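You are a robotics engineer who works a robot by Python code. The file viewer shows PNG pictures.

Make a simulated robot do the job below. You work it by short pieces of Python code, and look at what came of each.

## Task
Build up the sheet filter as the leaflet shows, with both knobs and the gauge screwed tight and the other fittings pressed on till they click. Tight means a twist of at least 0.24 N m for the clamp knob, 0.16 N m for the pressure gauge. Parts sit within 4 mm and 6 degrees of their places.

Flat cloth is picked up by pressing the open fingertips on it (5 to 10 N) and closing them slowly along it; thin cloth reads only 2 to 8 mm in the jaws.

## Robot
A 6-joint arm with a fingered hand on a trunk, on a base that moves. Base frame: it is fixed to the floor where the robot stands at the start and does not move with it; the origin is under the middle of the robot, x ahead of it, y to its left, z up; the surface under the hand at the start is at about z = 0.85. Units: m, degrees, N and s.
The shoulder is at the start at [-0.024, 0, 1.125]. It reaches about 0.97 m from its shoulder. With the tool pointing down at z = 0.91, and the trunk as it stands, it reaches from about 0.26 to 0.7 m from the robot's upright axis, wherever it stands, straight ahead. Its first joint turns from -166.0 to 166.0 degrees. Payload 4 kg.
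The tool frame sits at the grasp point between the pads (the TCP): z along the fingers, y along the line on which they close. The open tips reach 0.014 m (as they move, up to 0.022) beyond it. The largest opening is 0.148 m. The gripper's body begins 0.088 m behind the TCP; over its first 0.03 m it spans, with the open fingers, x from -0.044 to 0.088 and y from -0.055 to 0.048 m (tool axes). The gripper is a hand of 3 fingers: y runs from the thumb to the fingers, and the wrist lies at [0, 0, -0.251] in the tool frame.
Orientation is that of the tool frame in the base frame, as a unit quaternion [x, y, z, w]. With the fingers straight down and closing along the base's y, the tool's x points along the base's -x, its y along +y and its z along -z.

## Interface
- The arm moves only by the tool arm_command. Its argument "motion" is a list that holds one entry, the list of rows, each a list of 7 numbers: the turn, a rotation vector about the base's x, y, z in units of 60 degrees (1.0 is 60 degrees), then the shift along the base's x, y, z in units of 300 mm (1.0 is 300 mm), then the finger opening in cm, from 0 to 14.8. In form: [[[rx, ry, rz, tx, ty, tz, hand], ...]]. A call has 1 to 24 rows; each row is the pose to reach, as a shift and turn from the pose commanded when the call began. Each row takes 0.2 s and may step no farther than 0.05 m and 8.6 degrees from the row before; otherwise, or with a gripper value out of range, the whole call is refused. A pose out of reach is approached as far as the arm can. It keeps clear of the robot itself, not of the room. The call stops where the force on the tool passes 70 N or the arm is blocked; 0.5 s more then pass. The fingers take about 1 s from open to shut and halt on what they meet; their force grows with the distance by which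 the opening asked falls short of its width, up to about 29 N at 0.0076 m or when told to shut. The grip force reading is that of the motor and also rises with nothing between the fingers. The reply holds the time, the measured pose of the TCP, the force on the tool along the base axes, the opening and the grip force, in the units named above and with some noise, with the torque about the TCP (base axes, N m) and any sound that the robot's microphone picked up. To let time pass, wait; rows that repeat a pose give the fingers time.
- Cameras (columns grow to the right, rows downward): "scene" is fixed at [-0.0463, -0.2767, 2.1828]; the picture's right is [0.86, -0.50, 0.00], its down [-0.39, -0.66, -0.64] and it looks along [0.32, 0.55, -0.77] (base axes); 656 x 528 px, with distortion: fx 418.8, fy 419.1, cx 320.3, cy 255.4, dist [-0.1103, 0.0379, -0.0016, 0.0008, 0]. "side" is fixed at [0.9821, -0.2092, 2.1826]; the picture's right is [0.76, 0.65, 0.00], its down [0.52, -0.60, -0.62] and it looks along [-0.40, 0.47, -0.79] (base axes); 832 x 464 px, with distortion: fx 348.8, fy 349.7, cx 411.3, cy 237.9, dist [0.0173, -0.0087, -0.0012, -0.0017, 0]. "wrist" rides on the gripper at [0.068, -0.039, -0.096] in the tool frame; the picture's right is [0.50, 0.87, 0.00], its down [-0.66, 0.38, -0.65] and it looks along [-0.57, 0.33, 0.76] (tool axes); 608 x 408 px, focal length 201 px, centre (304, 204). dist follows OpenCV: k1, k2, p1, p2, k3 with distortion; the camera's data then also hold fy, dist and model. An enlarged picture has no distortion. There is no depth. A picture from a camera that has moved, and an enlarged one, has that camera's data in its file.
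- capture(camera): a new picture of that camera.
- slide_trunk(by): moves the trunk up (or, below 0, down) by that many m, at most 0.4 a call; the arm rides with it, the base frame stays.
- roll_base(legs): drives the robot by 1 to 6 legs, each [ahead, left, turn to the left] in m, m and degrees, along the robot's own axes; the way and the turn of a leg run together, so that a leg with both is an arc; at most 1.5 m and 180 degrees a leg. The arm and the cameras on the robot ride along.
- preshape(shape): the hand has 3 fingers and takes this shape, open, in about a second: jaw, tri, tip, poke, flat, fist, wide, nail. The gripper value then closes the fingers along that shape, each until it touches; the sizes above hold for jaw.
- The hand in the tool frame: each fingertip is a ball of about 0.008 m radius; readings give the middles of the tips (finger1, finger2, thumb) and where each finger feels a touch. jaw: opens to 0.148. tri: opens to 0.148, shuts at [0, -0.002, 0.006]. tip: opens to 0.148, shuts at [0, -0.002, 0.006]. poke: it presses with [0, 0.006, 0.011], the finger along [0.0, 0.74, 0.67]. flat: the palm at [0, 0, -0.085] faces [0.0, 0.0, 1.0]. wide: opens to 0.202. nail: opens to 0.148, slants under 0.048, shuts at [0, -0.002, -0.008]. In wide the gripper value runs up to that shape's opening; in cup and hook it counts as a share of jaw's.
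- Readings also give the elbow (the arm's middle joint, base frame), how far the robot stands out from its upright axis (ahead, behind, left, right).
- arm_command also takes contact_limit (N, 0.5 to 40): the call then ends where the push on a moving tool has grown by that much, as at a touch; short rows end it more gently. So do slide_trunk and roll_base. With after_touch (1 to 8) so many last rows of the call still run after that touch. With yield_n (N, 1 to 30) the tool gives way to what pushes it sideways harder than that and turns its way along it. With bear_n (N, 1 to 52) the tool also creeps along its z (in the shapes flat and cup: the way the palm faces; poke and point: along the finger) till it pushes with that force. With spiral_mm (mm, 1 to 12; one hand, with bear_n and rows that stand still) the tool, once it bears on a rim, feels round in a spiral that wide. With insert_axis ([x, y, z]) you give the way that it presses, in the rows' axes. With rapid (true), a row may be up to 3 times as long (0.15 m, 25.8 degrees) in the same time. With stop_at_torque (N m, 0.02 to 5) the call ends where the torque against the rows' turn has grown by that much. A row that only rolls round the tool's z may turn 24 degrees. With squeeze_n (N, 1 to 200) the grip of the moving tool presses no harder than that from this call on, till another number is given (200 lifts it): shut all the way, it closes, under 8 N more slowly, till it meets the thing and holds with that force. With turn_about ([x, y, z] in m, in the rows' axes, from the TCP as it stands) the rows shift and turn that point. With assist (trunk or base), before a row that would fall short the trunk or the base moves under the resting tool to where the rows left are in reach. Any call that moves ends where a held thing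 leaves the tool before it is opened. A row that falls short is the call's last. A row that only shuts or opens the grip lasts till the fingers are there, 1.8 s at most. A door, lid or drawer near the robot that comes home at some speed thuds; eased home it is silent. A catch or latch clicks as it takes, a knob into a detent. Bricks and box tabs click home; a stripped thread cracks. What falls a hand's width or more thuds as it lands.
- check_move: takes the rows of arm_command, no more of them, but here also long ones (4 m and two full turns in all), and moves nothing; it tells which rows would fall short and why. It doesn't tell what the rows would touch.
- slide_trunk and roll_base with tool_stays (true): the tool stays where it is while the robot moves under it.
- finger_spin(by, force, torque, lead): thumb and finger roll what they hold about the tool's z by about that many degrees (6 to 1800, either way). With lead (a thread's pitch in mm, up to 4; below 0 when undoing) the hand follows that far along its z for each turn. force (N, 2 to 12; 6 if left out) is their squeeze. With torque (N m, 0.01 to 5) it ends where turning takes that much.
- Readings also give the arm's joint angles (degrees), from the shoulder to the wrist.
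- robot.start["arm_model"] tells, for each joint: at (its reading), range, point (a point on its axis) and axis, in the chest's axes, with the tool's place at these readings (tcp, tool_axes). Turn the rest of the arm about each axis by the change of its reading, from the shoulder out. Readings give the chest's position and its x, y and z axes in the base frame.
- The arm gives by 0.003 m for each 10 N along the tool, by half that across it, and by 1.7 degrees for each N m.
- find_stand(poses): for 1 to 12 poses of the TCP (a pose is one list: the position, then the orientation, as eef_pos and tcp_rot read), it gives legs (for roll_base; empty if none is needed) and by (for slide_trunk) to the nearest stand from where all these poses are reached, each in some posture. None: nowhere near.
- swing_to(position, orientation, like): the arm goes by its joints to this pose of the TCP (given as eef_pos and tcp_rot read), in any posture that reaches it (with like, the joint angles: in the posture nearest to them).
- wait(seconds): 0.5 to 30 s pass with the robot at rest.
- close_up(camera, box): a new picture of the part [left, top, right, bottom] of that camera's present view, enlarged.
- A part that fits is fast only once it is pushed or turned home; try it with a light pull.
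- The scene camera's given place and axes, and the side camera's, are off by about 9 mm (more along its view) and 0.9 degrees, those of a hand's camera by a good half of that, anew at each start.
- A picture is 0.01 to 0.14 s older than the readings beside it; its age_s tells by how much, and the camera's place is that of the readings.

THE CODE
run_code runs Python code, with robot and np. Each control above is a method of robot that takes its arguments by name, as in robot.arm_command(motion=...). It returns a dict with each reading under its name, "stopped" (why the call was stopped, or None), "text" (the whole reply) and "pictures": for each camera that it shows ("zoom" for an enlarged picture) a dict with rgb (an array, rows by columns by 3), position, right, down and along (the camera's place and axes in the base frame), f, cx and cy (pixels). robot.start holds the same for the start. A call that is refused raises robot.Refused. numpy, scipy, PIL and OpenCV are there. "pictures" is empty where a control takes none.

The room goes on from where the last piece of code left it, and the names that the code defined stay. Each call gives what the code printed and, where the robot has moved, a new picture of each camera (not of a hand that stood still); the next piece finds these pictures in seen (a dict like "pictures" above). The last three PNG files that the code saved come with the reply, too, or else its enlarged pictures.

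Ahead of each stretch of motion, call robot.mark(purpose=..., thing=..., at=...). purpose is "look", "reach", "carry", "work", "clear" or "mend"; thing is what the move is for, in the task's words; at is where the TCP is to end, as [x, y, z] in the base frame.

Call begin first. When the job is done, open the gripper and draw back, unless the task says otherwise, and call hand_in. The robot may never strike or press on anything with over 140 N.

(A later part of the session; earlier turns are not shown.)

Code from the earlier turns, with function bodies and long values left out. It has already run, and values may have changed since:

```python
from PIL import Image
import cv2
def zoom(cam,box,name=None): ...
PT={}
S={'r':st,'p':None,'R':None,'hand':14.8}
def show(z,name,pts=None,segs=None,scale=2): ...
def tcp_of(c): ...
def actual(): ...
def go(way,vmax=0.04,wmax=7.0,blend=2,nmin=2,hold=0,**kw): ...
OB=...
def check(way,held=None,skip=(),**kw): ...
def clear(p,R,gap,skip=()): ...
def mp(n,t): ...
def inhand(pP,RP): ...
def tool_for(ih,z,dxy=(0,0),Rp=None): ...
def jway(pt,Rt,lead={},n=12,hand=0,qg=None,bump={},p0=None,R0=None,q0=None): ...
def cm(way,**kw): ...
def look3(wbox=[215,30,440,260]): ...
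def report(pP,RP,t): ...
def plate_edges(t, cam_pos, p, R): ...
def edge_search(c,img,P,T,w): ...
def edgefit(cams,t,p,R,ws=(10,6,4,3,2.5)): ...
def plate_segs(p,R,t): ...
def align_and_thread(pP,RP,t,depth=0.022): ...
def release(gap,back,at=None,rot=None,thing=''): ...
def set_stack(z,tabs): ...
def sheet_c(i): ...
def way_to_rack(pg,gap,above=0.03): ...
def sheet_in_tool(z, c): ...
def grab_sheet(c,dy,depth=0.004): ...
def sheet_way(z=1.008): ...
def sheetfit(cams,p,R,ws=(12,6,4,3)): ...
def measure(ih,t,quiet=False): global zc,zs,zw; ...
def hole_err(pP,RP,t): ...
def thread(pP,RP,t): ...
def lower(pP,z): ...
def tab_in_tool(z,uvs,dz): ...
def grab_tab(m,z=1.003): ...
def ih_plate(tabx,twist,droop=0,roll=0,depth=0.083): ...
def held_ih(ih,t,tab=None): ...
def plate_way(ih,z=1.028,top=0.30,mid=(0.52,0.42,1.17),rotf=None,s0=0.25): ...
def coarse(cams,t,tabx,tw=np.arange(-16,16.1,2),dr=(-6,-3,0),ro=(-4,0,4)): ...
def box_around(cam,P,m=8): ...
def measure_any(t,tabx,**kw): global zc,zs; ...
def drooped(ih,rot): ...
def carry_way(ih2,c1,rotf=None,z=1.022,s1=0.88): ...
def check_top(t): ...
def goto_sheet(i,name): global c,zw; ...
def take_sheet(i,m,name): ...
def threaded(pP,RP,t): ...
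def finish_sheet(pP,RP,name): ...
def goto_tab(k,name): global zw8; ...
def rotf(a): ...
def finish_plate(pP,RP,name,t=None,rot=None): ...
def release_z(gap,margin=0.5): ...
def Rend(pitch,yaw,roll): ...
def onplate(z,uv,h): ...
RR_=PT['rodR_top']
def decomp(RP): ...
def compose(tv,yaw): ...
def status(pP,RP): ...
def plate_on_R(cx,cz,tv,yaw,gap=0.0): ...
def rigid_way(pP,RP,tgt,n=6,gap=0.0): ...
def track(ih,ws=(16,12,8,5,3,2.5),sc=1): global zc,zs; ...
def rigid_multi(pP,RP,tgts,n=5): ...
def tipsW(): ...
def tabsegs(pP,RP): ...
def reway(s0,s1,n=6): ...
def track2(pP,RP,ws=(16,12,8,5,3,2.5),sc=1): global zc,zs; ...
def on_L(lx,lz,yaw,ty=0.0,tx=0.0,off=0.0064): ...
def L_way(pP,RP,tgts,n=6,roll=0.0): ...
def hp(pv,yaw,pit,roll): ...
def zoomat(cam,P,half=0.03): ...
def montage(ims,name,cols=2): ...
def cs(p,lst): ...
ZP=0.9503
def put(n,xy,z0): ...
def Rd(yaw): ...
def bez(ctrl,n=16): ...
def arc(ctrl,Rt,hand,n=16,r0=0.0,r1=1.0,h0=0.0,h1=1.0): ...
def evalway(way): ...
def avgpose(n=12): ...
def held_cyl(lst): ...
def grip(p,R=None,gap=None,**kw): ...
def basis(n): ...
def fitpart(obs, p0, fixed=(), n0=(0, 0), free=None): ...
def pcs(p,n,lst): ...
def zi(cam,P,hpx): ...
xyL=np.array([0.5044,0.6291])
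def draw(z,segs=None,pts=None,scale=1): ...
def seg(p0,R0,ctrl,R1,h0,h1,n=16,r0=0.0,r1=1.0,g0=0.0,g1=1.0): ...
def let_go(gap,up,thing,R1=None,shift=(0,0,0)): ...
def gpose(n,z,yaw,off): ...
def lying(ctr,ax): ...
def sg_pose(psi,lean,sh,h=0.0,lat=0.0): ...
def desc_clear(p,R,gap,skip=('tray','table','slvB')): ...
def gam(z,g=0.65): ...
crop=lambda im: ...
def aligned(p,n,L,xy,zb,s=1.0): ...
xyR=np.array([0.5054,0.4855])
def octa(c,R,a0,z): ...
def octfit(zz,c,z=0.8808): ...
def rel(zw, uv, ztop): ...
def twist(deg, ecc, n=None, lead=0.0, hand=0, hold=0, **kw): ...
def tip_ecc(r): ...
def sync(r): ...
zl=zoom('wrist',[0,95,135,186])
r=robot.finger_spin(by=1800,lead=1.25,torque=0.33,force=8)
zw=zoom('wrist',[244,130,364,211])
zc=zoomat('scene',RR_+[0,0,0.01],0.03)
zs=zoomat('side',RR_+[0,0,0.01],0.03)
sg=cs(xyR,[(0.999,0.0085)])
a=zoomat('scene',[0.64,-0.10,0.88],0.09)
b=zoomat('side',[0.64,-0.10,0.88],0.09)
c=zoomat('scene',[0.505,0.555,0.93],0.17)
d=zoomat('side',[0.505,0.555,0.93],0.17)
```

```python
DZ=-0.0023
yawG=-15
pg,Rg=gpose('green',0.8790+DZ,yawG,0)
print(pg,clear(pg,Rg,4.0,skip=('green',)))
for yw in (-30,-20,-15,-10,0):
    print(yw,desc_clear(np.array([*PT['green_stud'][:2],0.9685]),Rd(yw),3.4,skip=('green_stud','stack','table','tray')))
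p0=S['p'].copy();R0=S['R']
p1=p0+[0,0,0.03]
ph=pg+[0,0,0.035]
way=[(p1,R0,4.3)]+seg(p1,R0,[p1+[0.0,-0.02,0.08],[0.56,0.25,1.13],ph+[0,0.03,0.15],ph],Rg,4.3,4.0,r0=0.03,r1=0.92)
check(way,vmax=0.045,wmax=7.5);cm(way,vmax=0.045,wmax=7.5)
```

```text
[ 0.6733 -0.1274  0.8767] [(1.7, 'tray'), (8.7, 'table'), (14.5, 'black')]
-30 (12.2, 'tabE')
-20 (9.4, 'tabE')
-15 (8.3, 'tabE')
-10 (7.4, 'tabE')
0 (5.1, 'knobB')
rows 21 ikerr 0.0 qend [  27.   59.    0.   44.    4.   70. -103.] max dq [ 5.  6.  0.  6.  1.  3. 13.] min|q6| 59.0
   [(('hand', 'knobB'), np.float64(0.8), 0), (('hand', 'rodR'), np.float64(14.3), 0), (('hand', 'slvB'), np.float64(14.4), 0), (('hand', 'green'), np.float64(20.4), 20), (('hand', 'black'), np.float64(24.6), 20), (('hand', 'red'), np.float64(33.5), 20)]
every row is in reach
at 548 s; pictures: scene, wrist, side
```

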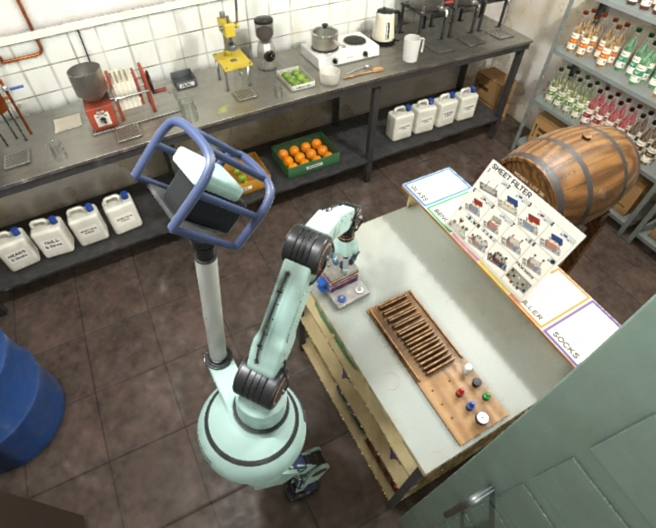

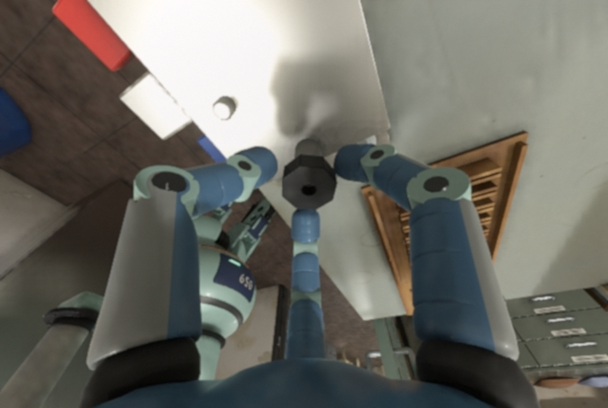

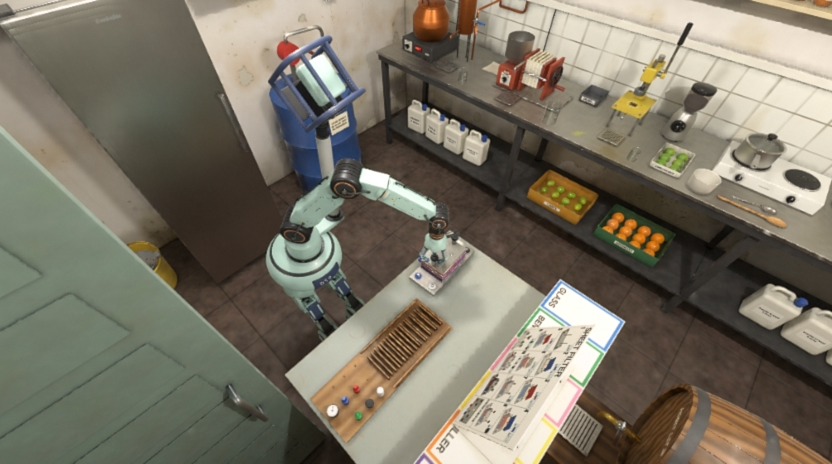

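```python
z1=zoom('scene',[440,190,560,300]);z2=zoom('side',[450,320,600,460])
Image.fromarray(cv2.resize(z1['rgb'],None,fx=2,fy=2,interpolation=cv2.INTER_CUBIC)).save('a.png')
z3=zoom('scene',[470,235,545,298])
Image.fromarray(cv2.resize(z3['rgb'],None,fx=2,fy=2,interpolation=cv2.INTER_CUBIC)).save('b.png')
```

```text
at 548 s; pictures: a.png, b.png
```

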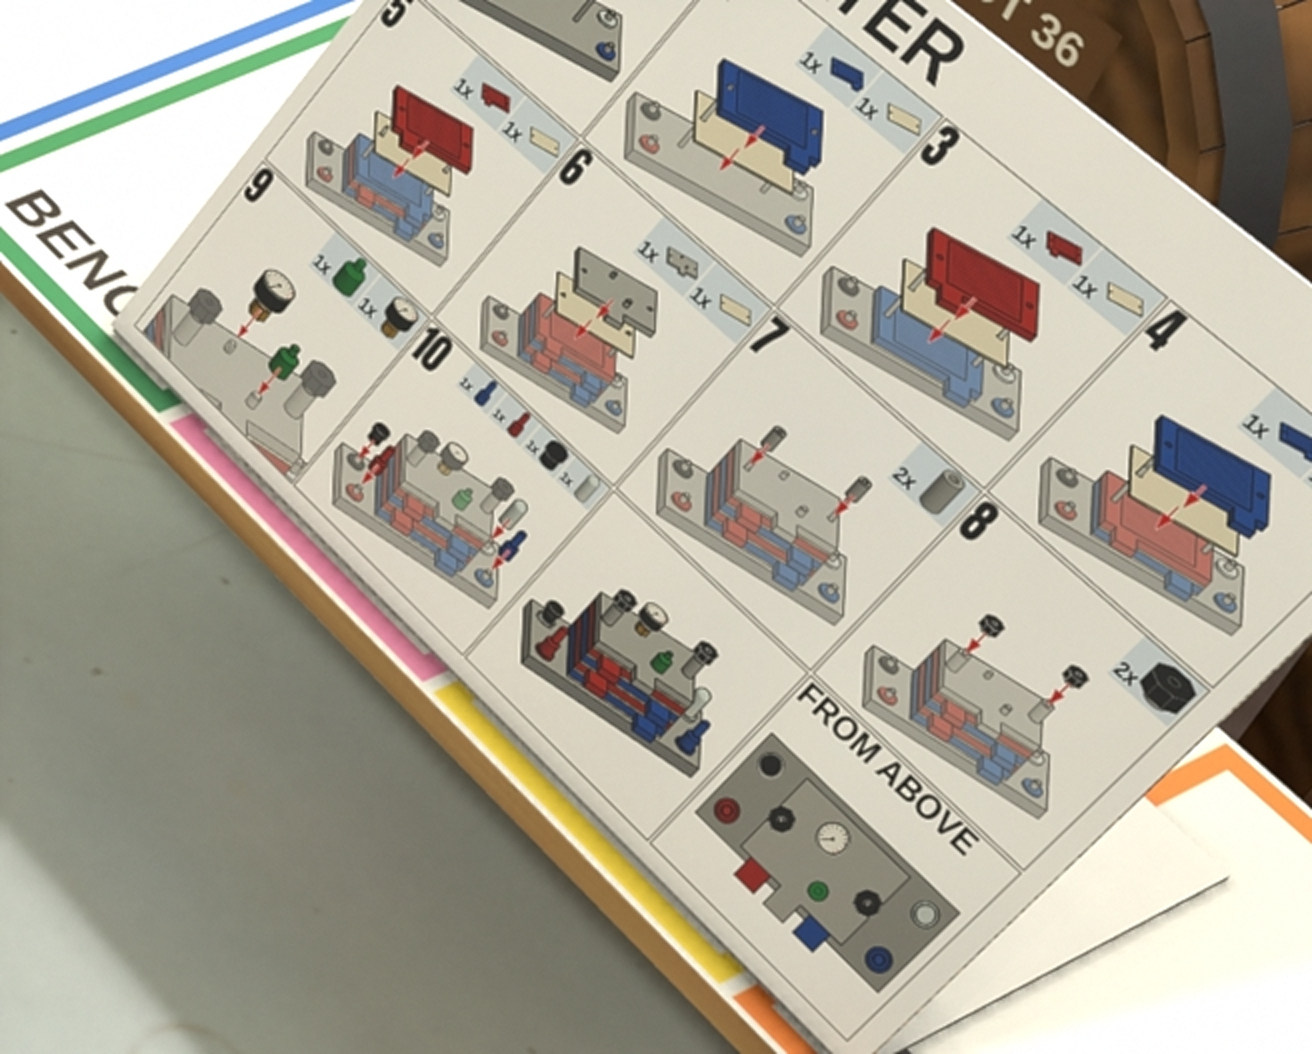

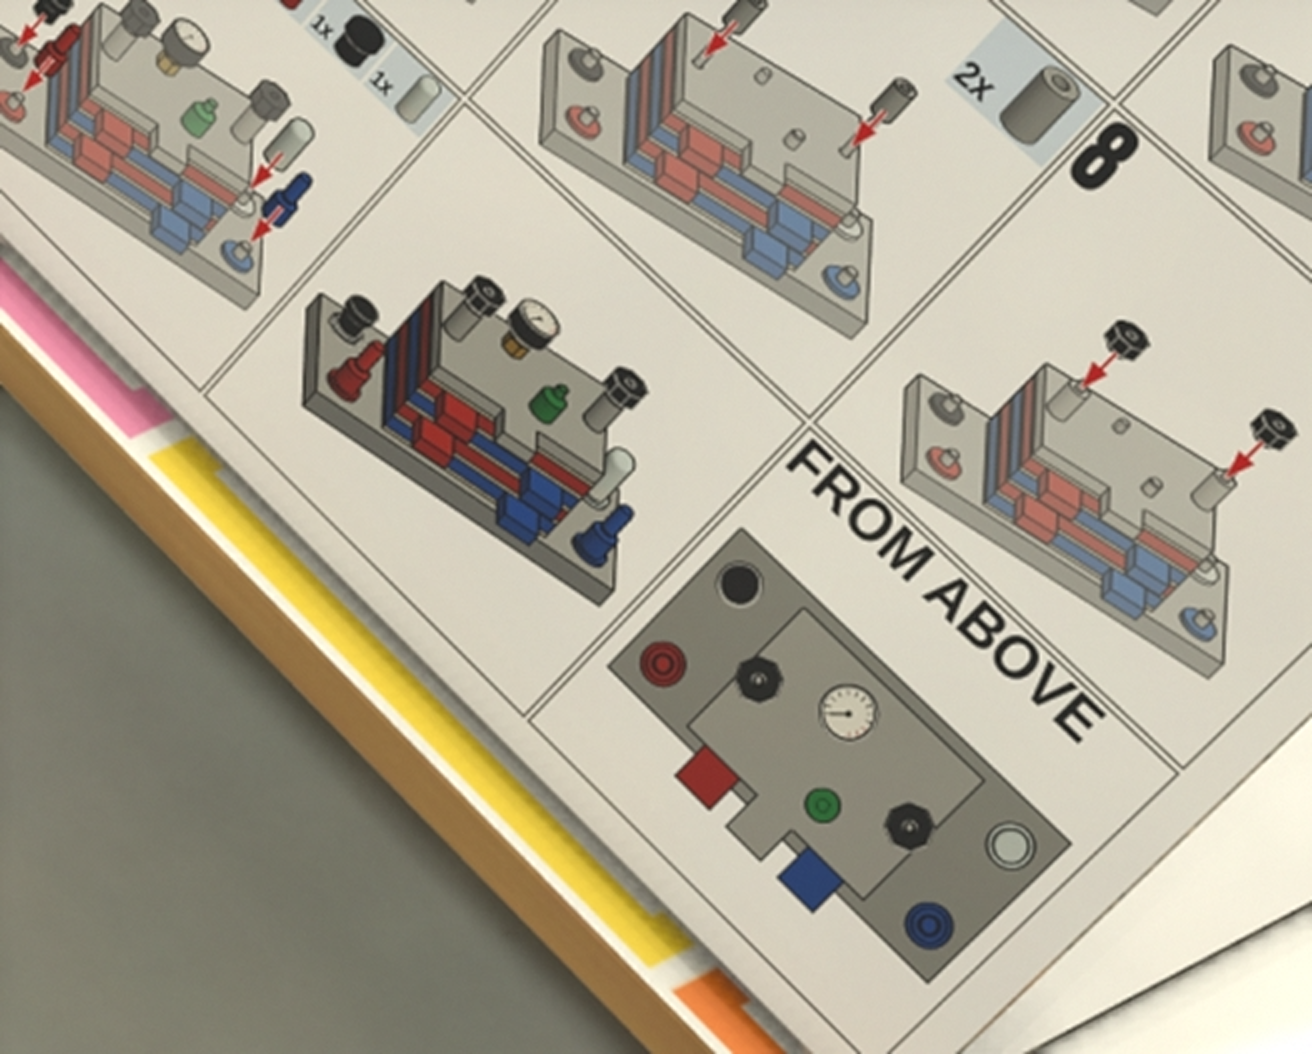

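```python
robot.mark(purpose='reach',thing='green cap',at=[float(a) for a in pg])
r=go(way,vmax=0.045,wmax=7.5)
zw=zoom('wrist',[234,105,374,199])
show(zw,'w.png',segs=cs(PT['green'],[(0.8886+DZ,0.010),(0.879+DZ,0.024),(0.861+DZ,0.024)]))
zc=zoomat('scene',ph+[0,0,-0.015],0.05);zs=zoomat('side',ph+[0,0,-0.015],0.05)
montage([draw(z,cs(PT['green'],[(0.8886,0.010),(0.879,0.024),(0.861,0.024)])) for z in (zc,zs)],'m.png')
```

```text
t: 553.0 | eef_pos: [0.6748, -0.1279, 0.9113] | tcp_rot: [0.133, 0.991, 0.0, 0.0] | wrist_force: [-0.4, -0.5, 1.1] | torque: [-0.02, 0.01, 0.01] | finger_gap: 0.0421 | gripper_force: 0.1 | fingertips: [[0.0237, 0.0138, 0.0038], [-0.0249, 0.0144, 0.0062], [-0.0002, -0.0292, 0.0064]] | joint angles: [26.6, 59.2, 0.0, 43.8, 3.7, 70.2, -102.3] | joints allow a turn about the tool's z of: [270.0, -70.0] | robot x, y, heading: [0.071, 0.1769, 0.1]
  actual [ 0.6737 -0.129   0.9113] err mm [ 0.4 -1.6 -0.4] deg [ 0.09 -0.04 -0.27] stopped: None
at 553 s; pictures: scene, wrist, side, w.png, m.png
```

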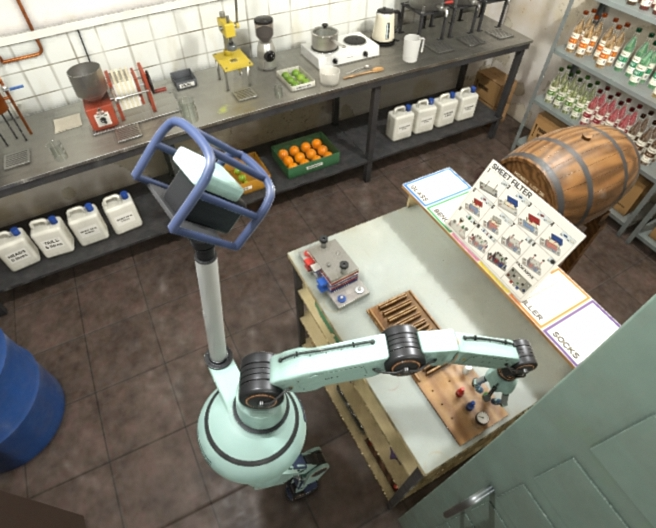

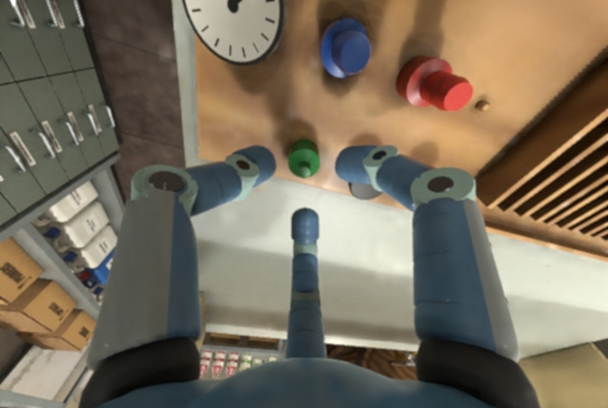

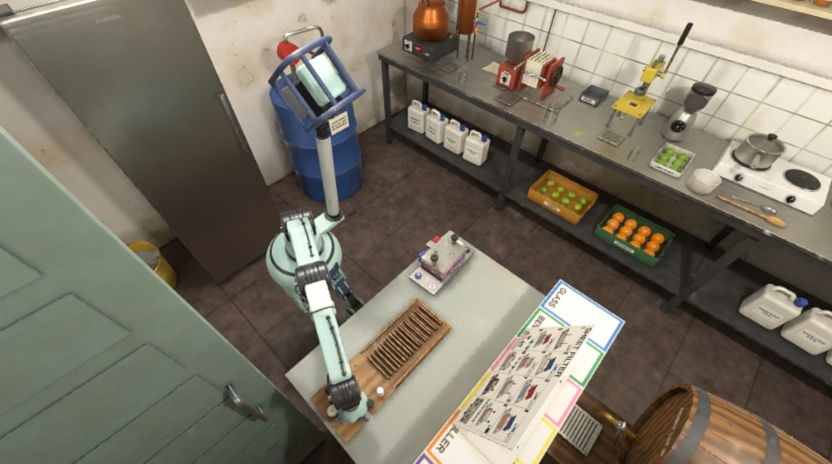

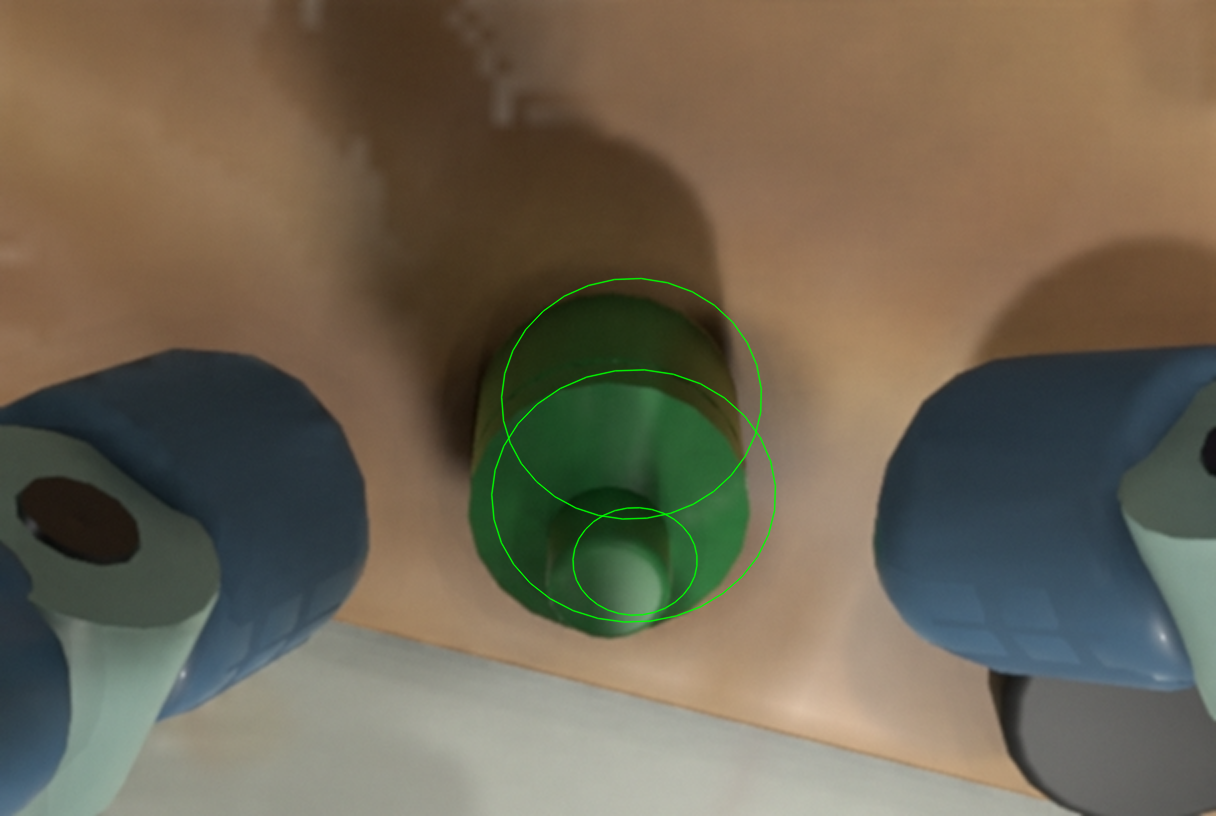

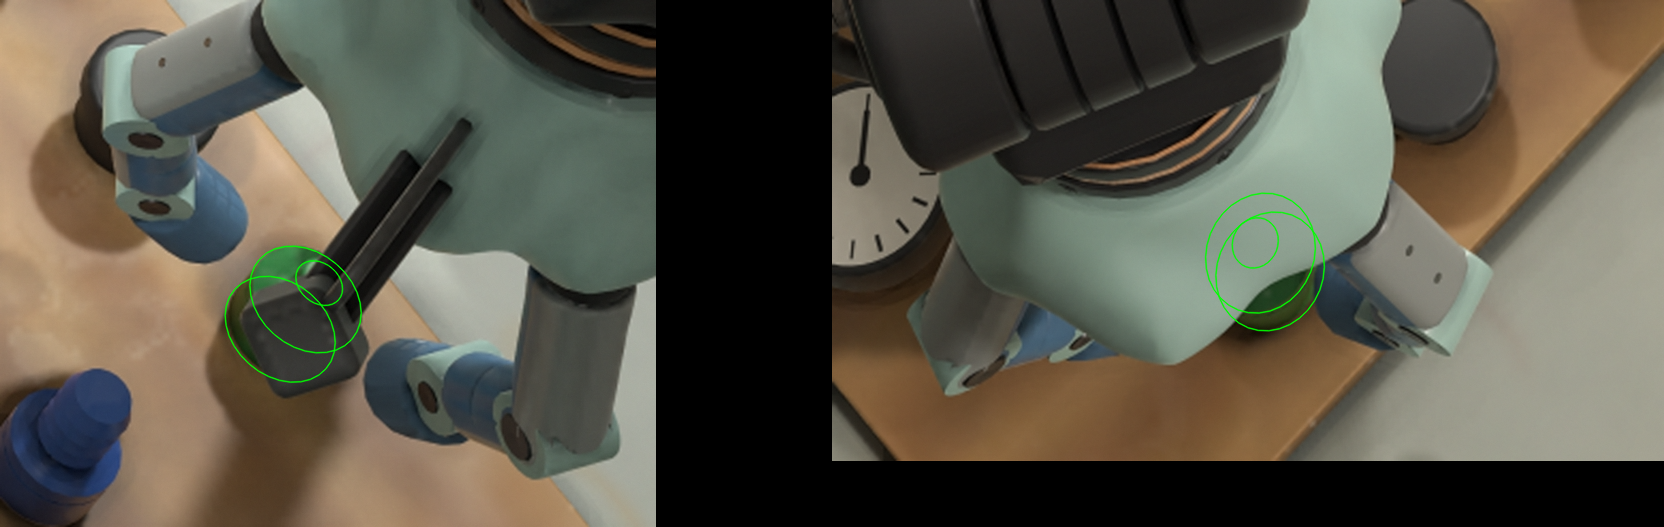

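```python
print(rel(zw,(609,510),0.879+DZ)*1e3, rel(zw,(609,510),0.879)*1e3, rel(zw,(609,582),0.8886+DZ)*1e3, rel(zw,(608,415),0.861+DZ)*1e3)
print(tcp_of(zw)[0],S['p'])
print(np.mean([actual()[0] for i in range(6)],0))
```

```text
[  0.806   -0.1937 -34.5879] [ -0.4658  -0.5324 -32.2879] [  1.8806   0.0844 -24.9879] [  1.1551  -0.1847 -52.5879]
[ 0.6737 -0.129   0.9113] [ 0.6733 -0.1274  0.9117]
[ 0.6737 -0.129   0.9113]
at 553 s; pictures: none, as the robot has not moved
```

```python
pg2=np.array([S['p'][0]+0.0007,S['p'][1]-0.0002,0.8770])
r=grip(pg2,gap=3.8,squeeze_n=12)
print(tip_ecc(r))
zw=zoom('wrist',[244,130,364,211]);show(zw,'w.png')
```

```text
t: 555.4 | eef_pos: [0.6736, -0.128, 0.8767] | tcp_rot: [0.133, 0.991, -0.001, 0.001] | wrist_force: [0.0, 0.4, -0.5] | mean force: [0.07, -0.19, 0.17] | torque: [-0.03, 0.02, 0.0] | finger_gap: 0.0224 | gripper_force: 12.1 | fingertips: [[0.0141, 0.0079, 0.0042], [-0.0147, 0.0094, 0.0055], [0.0001, -0.0188, 0.0058]] | touch: [[0.0092, 0.0057, 0.0037], [-0.0111, 0.0058, 0.0045], [0.0001, -0.0119, 0.0039]] | joint angles: [26.3, 61.8, 0.0, 44.3, 3.7, 67.1, -102.3] | joints allow a turn about the tool's z of: [270.0, -70.0] | robot x, y, heading: [0.071, 0.1769, 0.1]
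  actual [ 0.6744 -0.1282  0.8771] err mm [ 0.4 -0.6  0.1] deg [-0.04 -0.02 -0.36] stopped: None
(array([-0.0007, -0.0013]), np.float64(0.0174636))
at 555 s; pictures: scene, wrist, side, w.png
```

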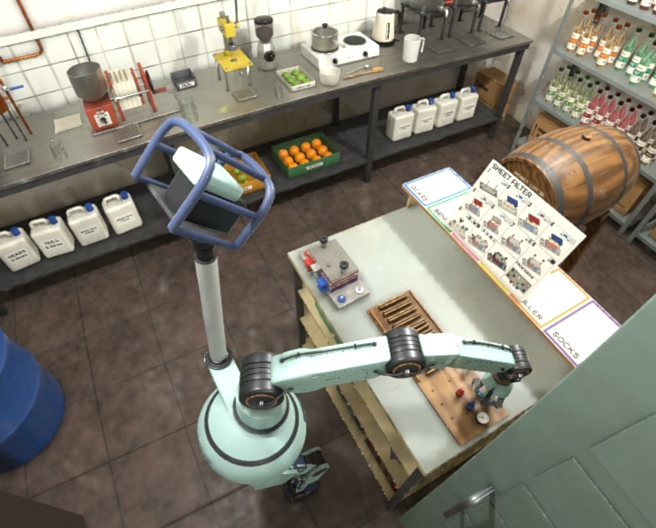

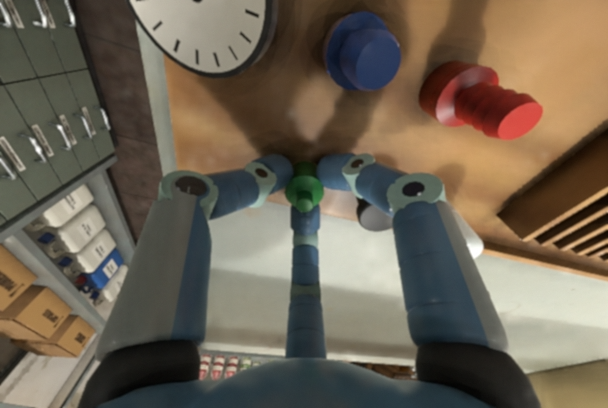

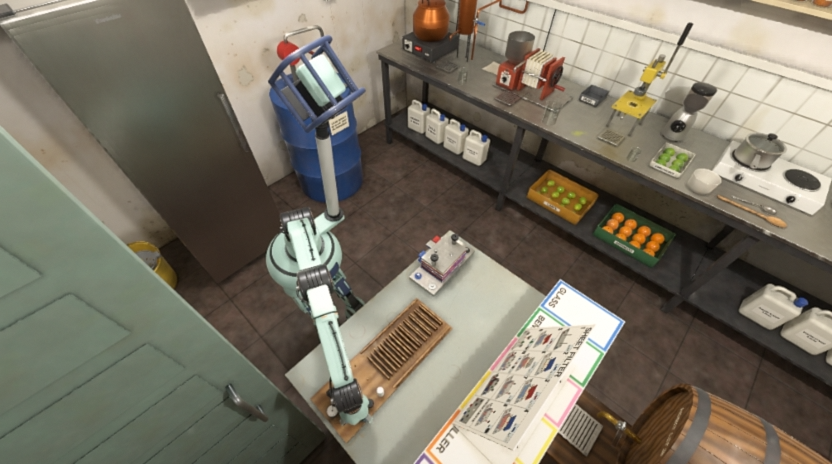

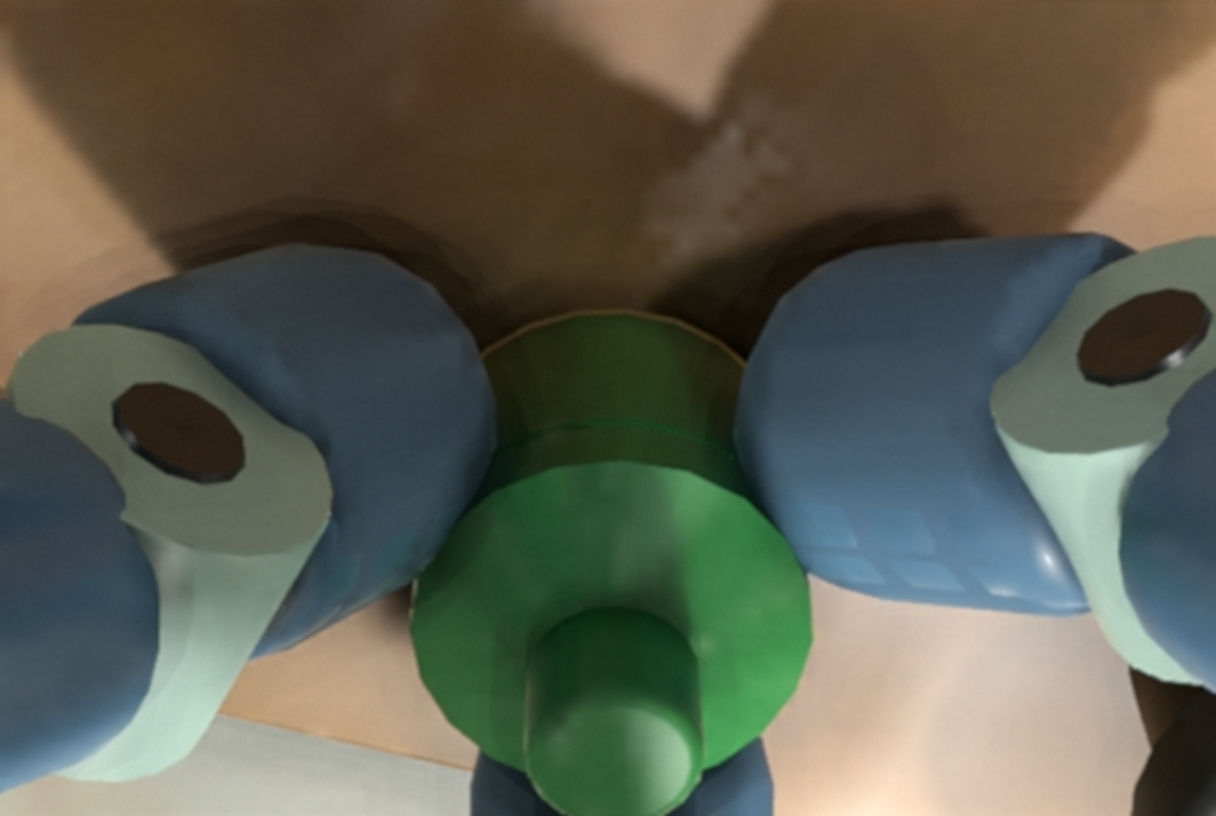

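```python
zw_g0=zw
ims=[];ZS={}
for n,d in [('green_stud',0.012),('gauge_stud',0.010),('blue_stud',0.012),('white_stud',0.012),('red_stud',0.012),('blk_stud',0.012)]:
    for cam in ('scene','side'):
        z=zoomat(cam,PT[n]-[0,0,0.004],0.028);ZS[n,cam]=z
        zb=ZP if n[:2] in('gr','ga') else 0.8778
        im=draw(gam(z),cs(PT[n],[(PT[n][2],d),(zb,d)]))
        h,w=im.shape[:2];ims.append(im[h//2-200:h//2+200,w//2-200:w//2+200])
montage(ims,'m.png',cols=4)
```

```text
at 555 s; pictures: m.png
```

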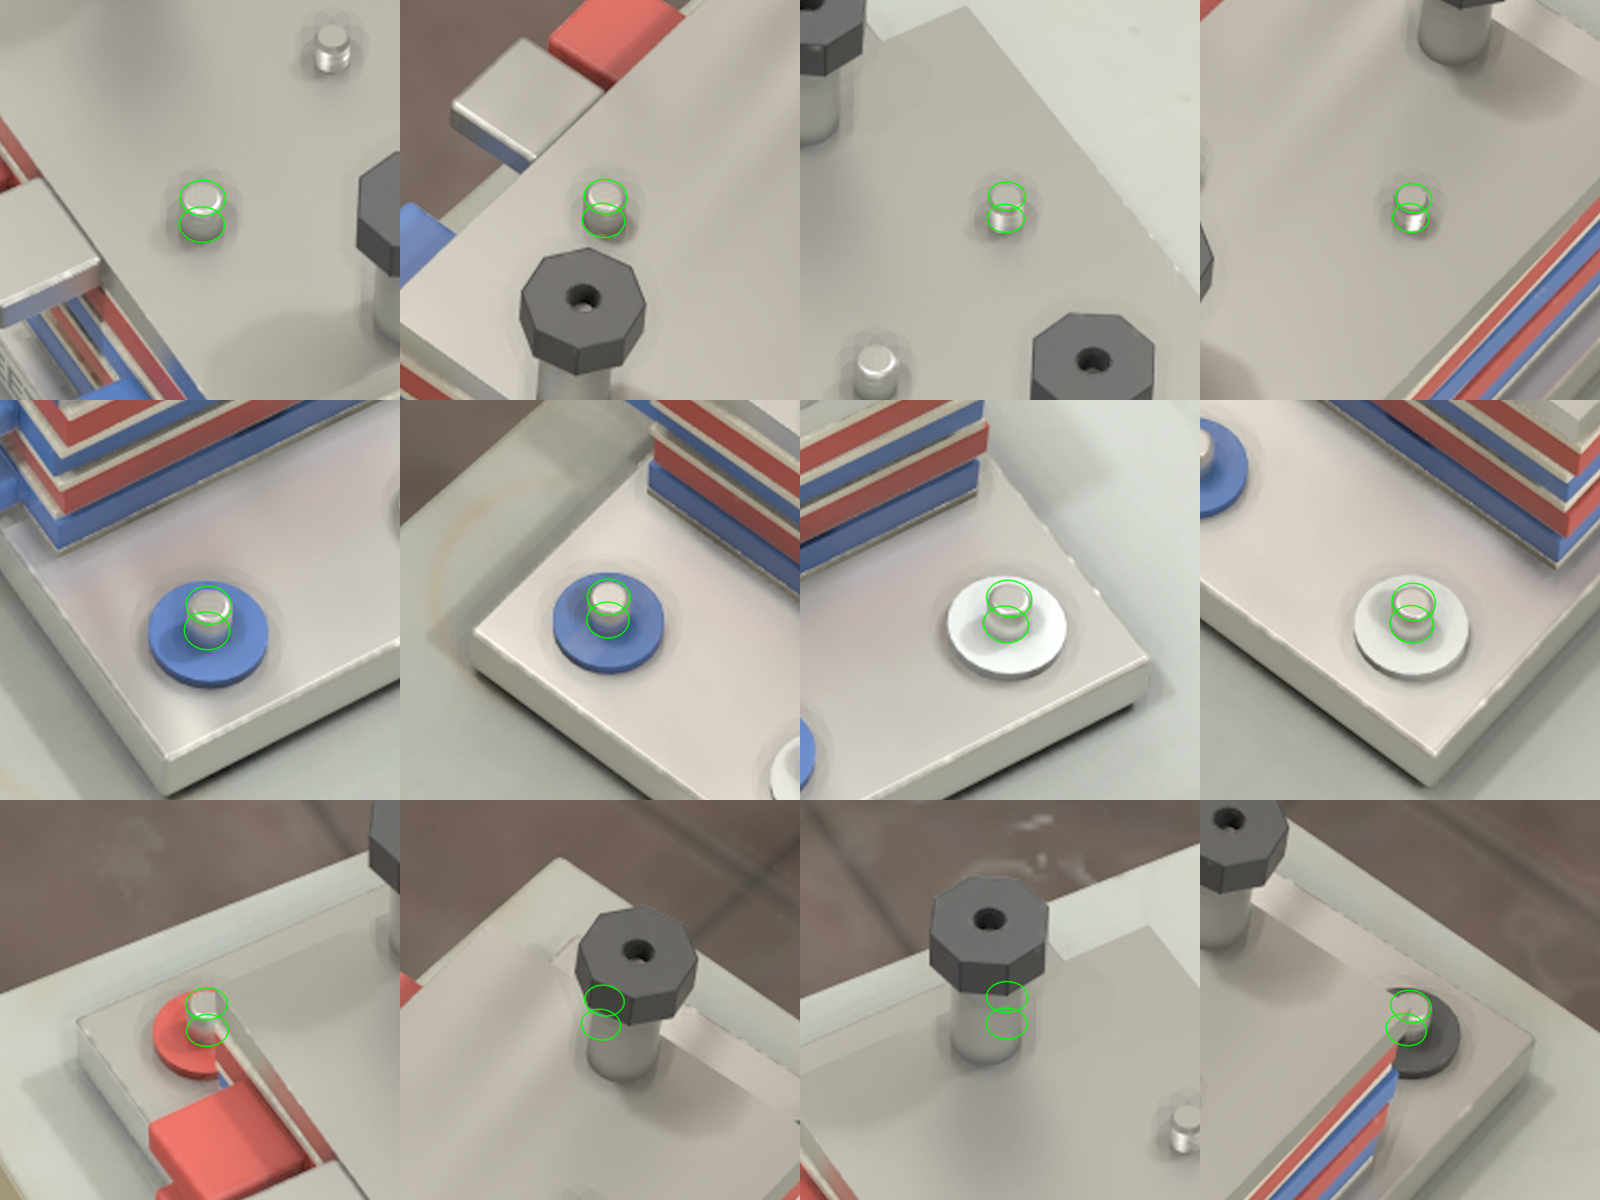

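```python
if 'green' in OB: del OB['green']
HG=held_cyl([(0.012,0,0.0185),(0.005,-0.01,0)])
p0=S['p'].copy();R0=S['R'];e_,_=tip_ecc(S['r']);ew=R0.apply([e_[0],e_[1],0]);print(ew)
R1=Rd(-15)
ph=np.array([*PT['green_stud'][:2],0.9616+0.007+0.0185])-ew*0.7
p1=p0+[0,0,0.022]
way=[(p1,R0,0)]+seg(p1,R0,[p1+[0,0,0.13],[0.52,0.26,1.09],ph+[-0.01,-0.03,0.10],ph],R1,0,0)
wayc=[(p,R,2.2) for p,R,h in way]
h0=S['hand'];S['hand']=2.2;check(wayc,held=HG,vmax=0.045,skip=('tray','table'));S['hand']=h0
cm(way,vmax=0.045)
```

```text
[ 0.0004 -0.0015 -0.    ]
rows 20 ikerr 0.0 qend [-42.  30.   0.  89.  -6.  55. -30.] max dq [5. 7. 0. 8. 1. 2. 6.] min|q6| 55.0
   [(('held', 'green_stud'), np.float64(7.0), 19), (('held', 'knobB'), np.float64(9.8), 17), (('hand', 'knobB'), np.float64(12.6), 17), (('hand', 'green_stud'), np.float64(14.9), 19), (('hand', 'black'), np.float64(15.3), 0), (('held', 'stack'), np.float64(18.3), 19)]
every row is in reach
at 555 s; pictures: scene, wrist, side
```

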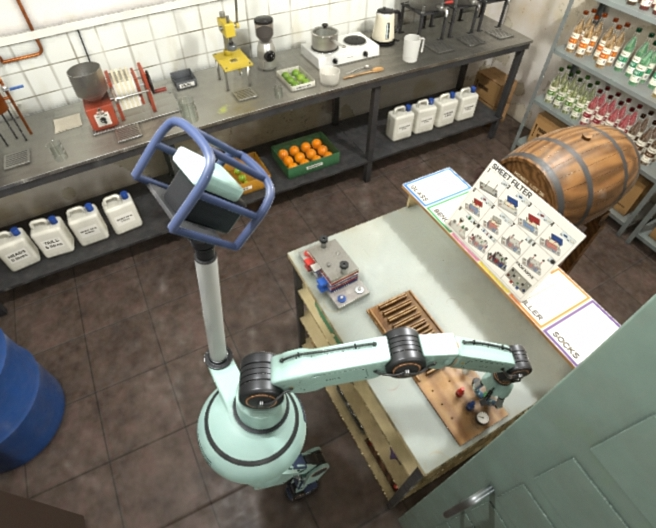

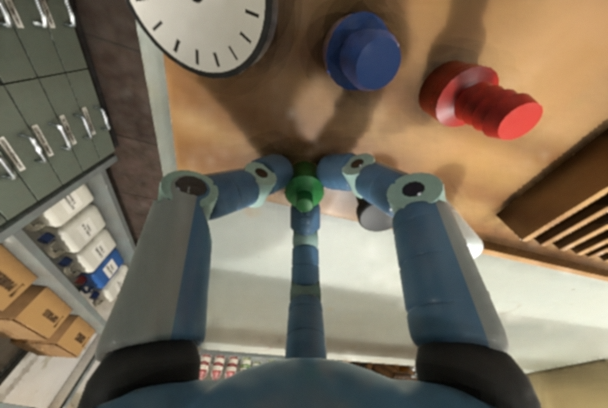

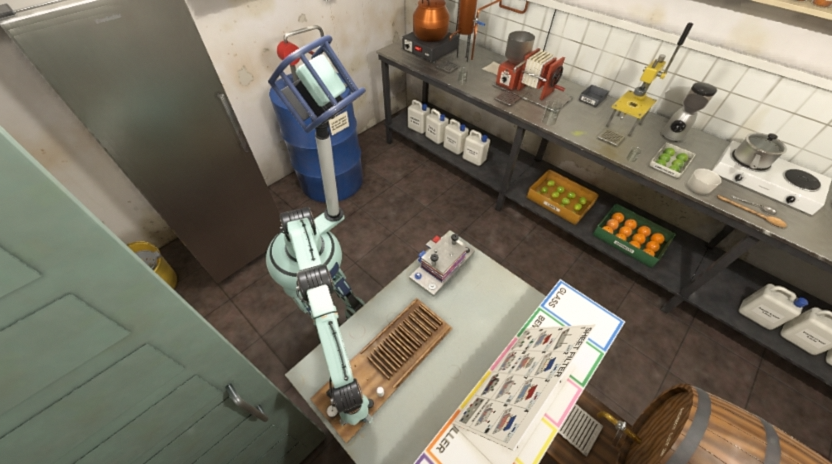

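```python
way=[(p1,R0,0)]+seg(p1,R0,[p1+[0,0,0.13],[0.51,0.27,1.10],ph+[-0.01,-0.01,0.125],ph],R1,0,0)
robot.mark(purpose='carry',thing='green cap',at=[float(a) for a in ph-[0,0,0.018]])
r=go(way,vmax=0.045,hold=1)
print(tip_ecc(r))
zw=zoom('wrist',[244,130,364,211]);show(zw,'w.png',segs=cs(PT['green_stud'],[(0.9616,0.012),(ZP,0.012)]))
zc=zoomat('scene',ph+[0,0,-0.012],0.028);zs=zoomat('side',ph+[0,0,-0.012],0.028)
show(gam(zc),'c.png');show(gam(zs),'s.png')
```

```text
t: 560.0 | eef_pos: [0.474, 0.5392, 0.9883] | tcp_rot: [0.133, 0.991, -0.001, 0.001] | wrist_force: [-0.5, -0.7, 0.3] | torque: [-0.02, 0.0, -0.02] | finger_gap: 0.022 | gripper_force: 12.0 | fingertips: [[0.0141, 0.0079, 0.0042], [-0.0147, 0.0094, 0.0055], [0.0006, -0.0168, 0.0049]] | touch: [[0.0085, 0.0064, 0.0039], [-0.0109, 0.0056, 0.0039], [-0.0007, -0.0123, 0.004]] | joint angles: [-41.6, 30.3, 0.0, 88.9, -6.2, 55.2, -29.7] | joints allow a turn about the tool's z of: [200.0, -140.0] | robot x, y, heading: [0.071, 0.1769, 0.1]
  actual [0.4743 0.5378 0.9889] err mm [ 1.3 -1.7  1.8] deg [-0.04 -0.05 -0.29] stopped: None
(array([-0.0007, -0.    ]), np.float64(0.016796933333333333))
at 560 s; pictures: scene, wrist, side, w.png, c.png, s.png
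```

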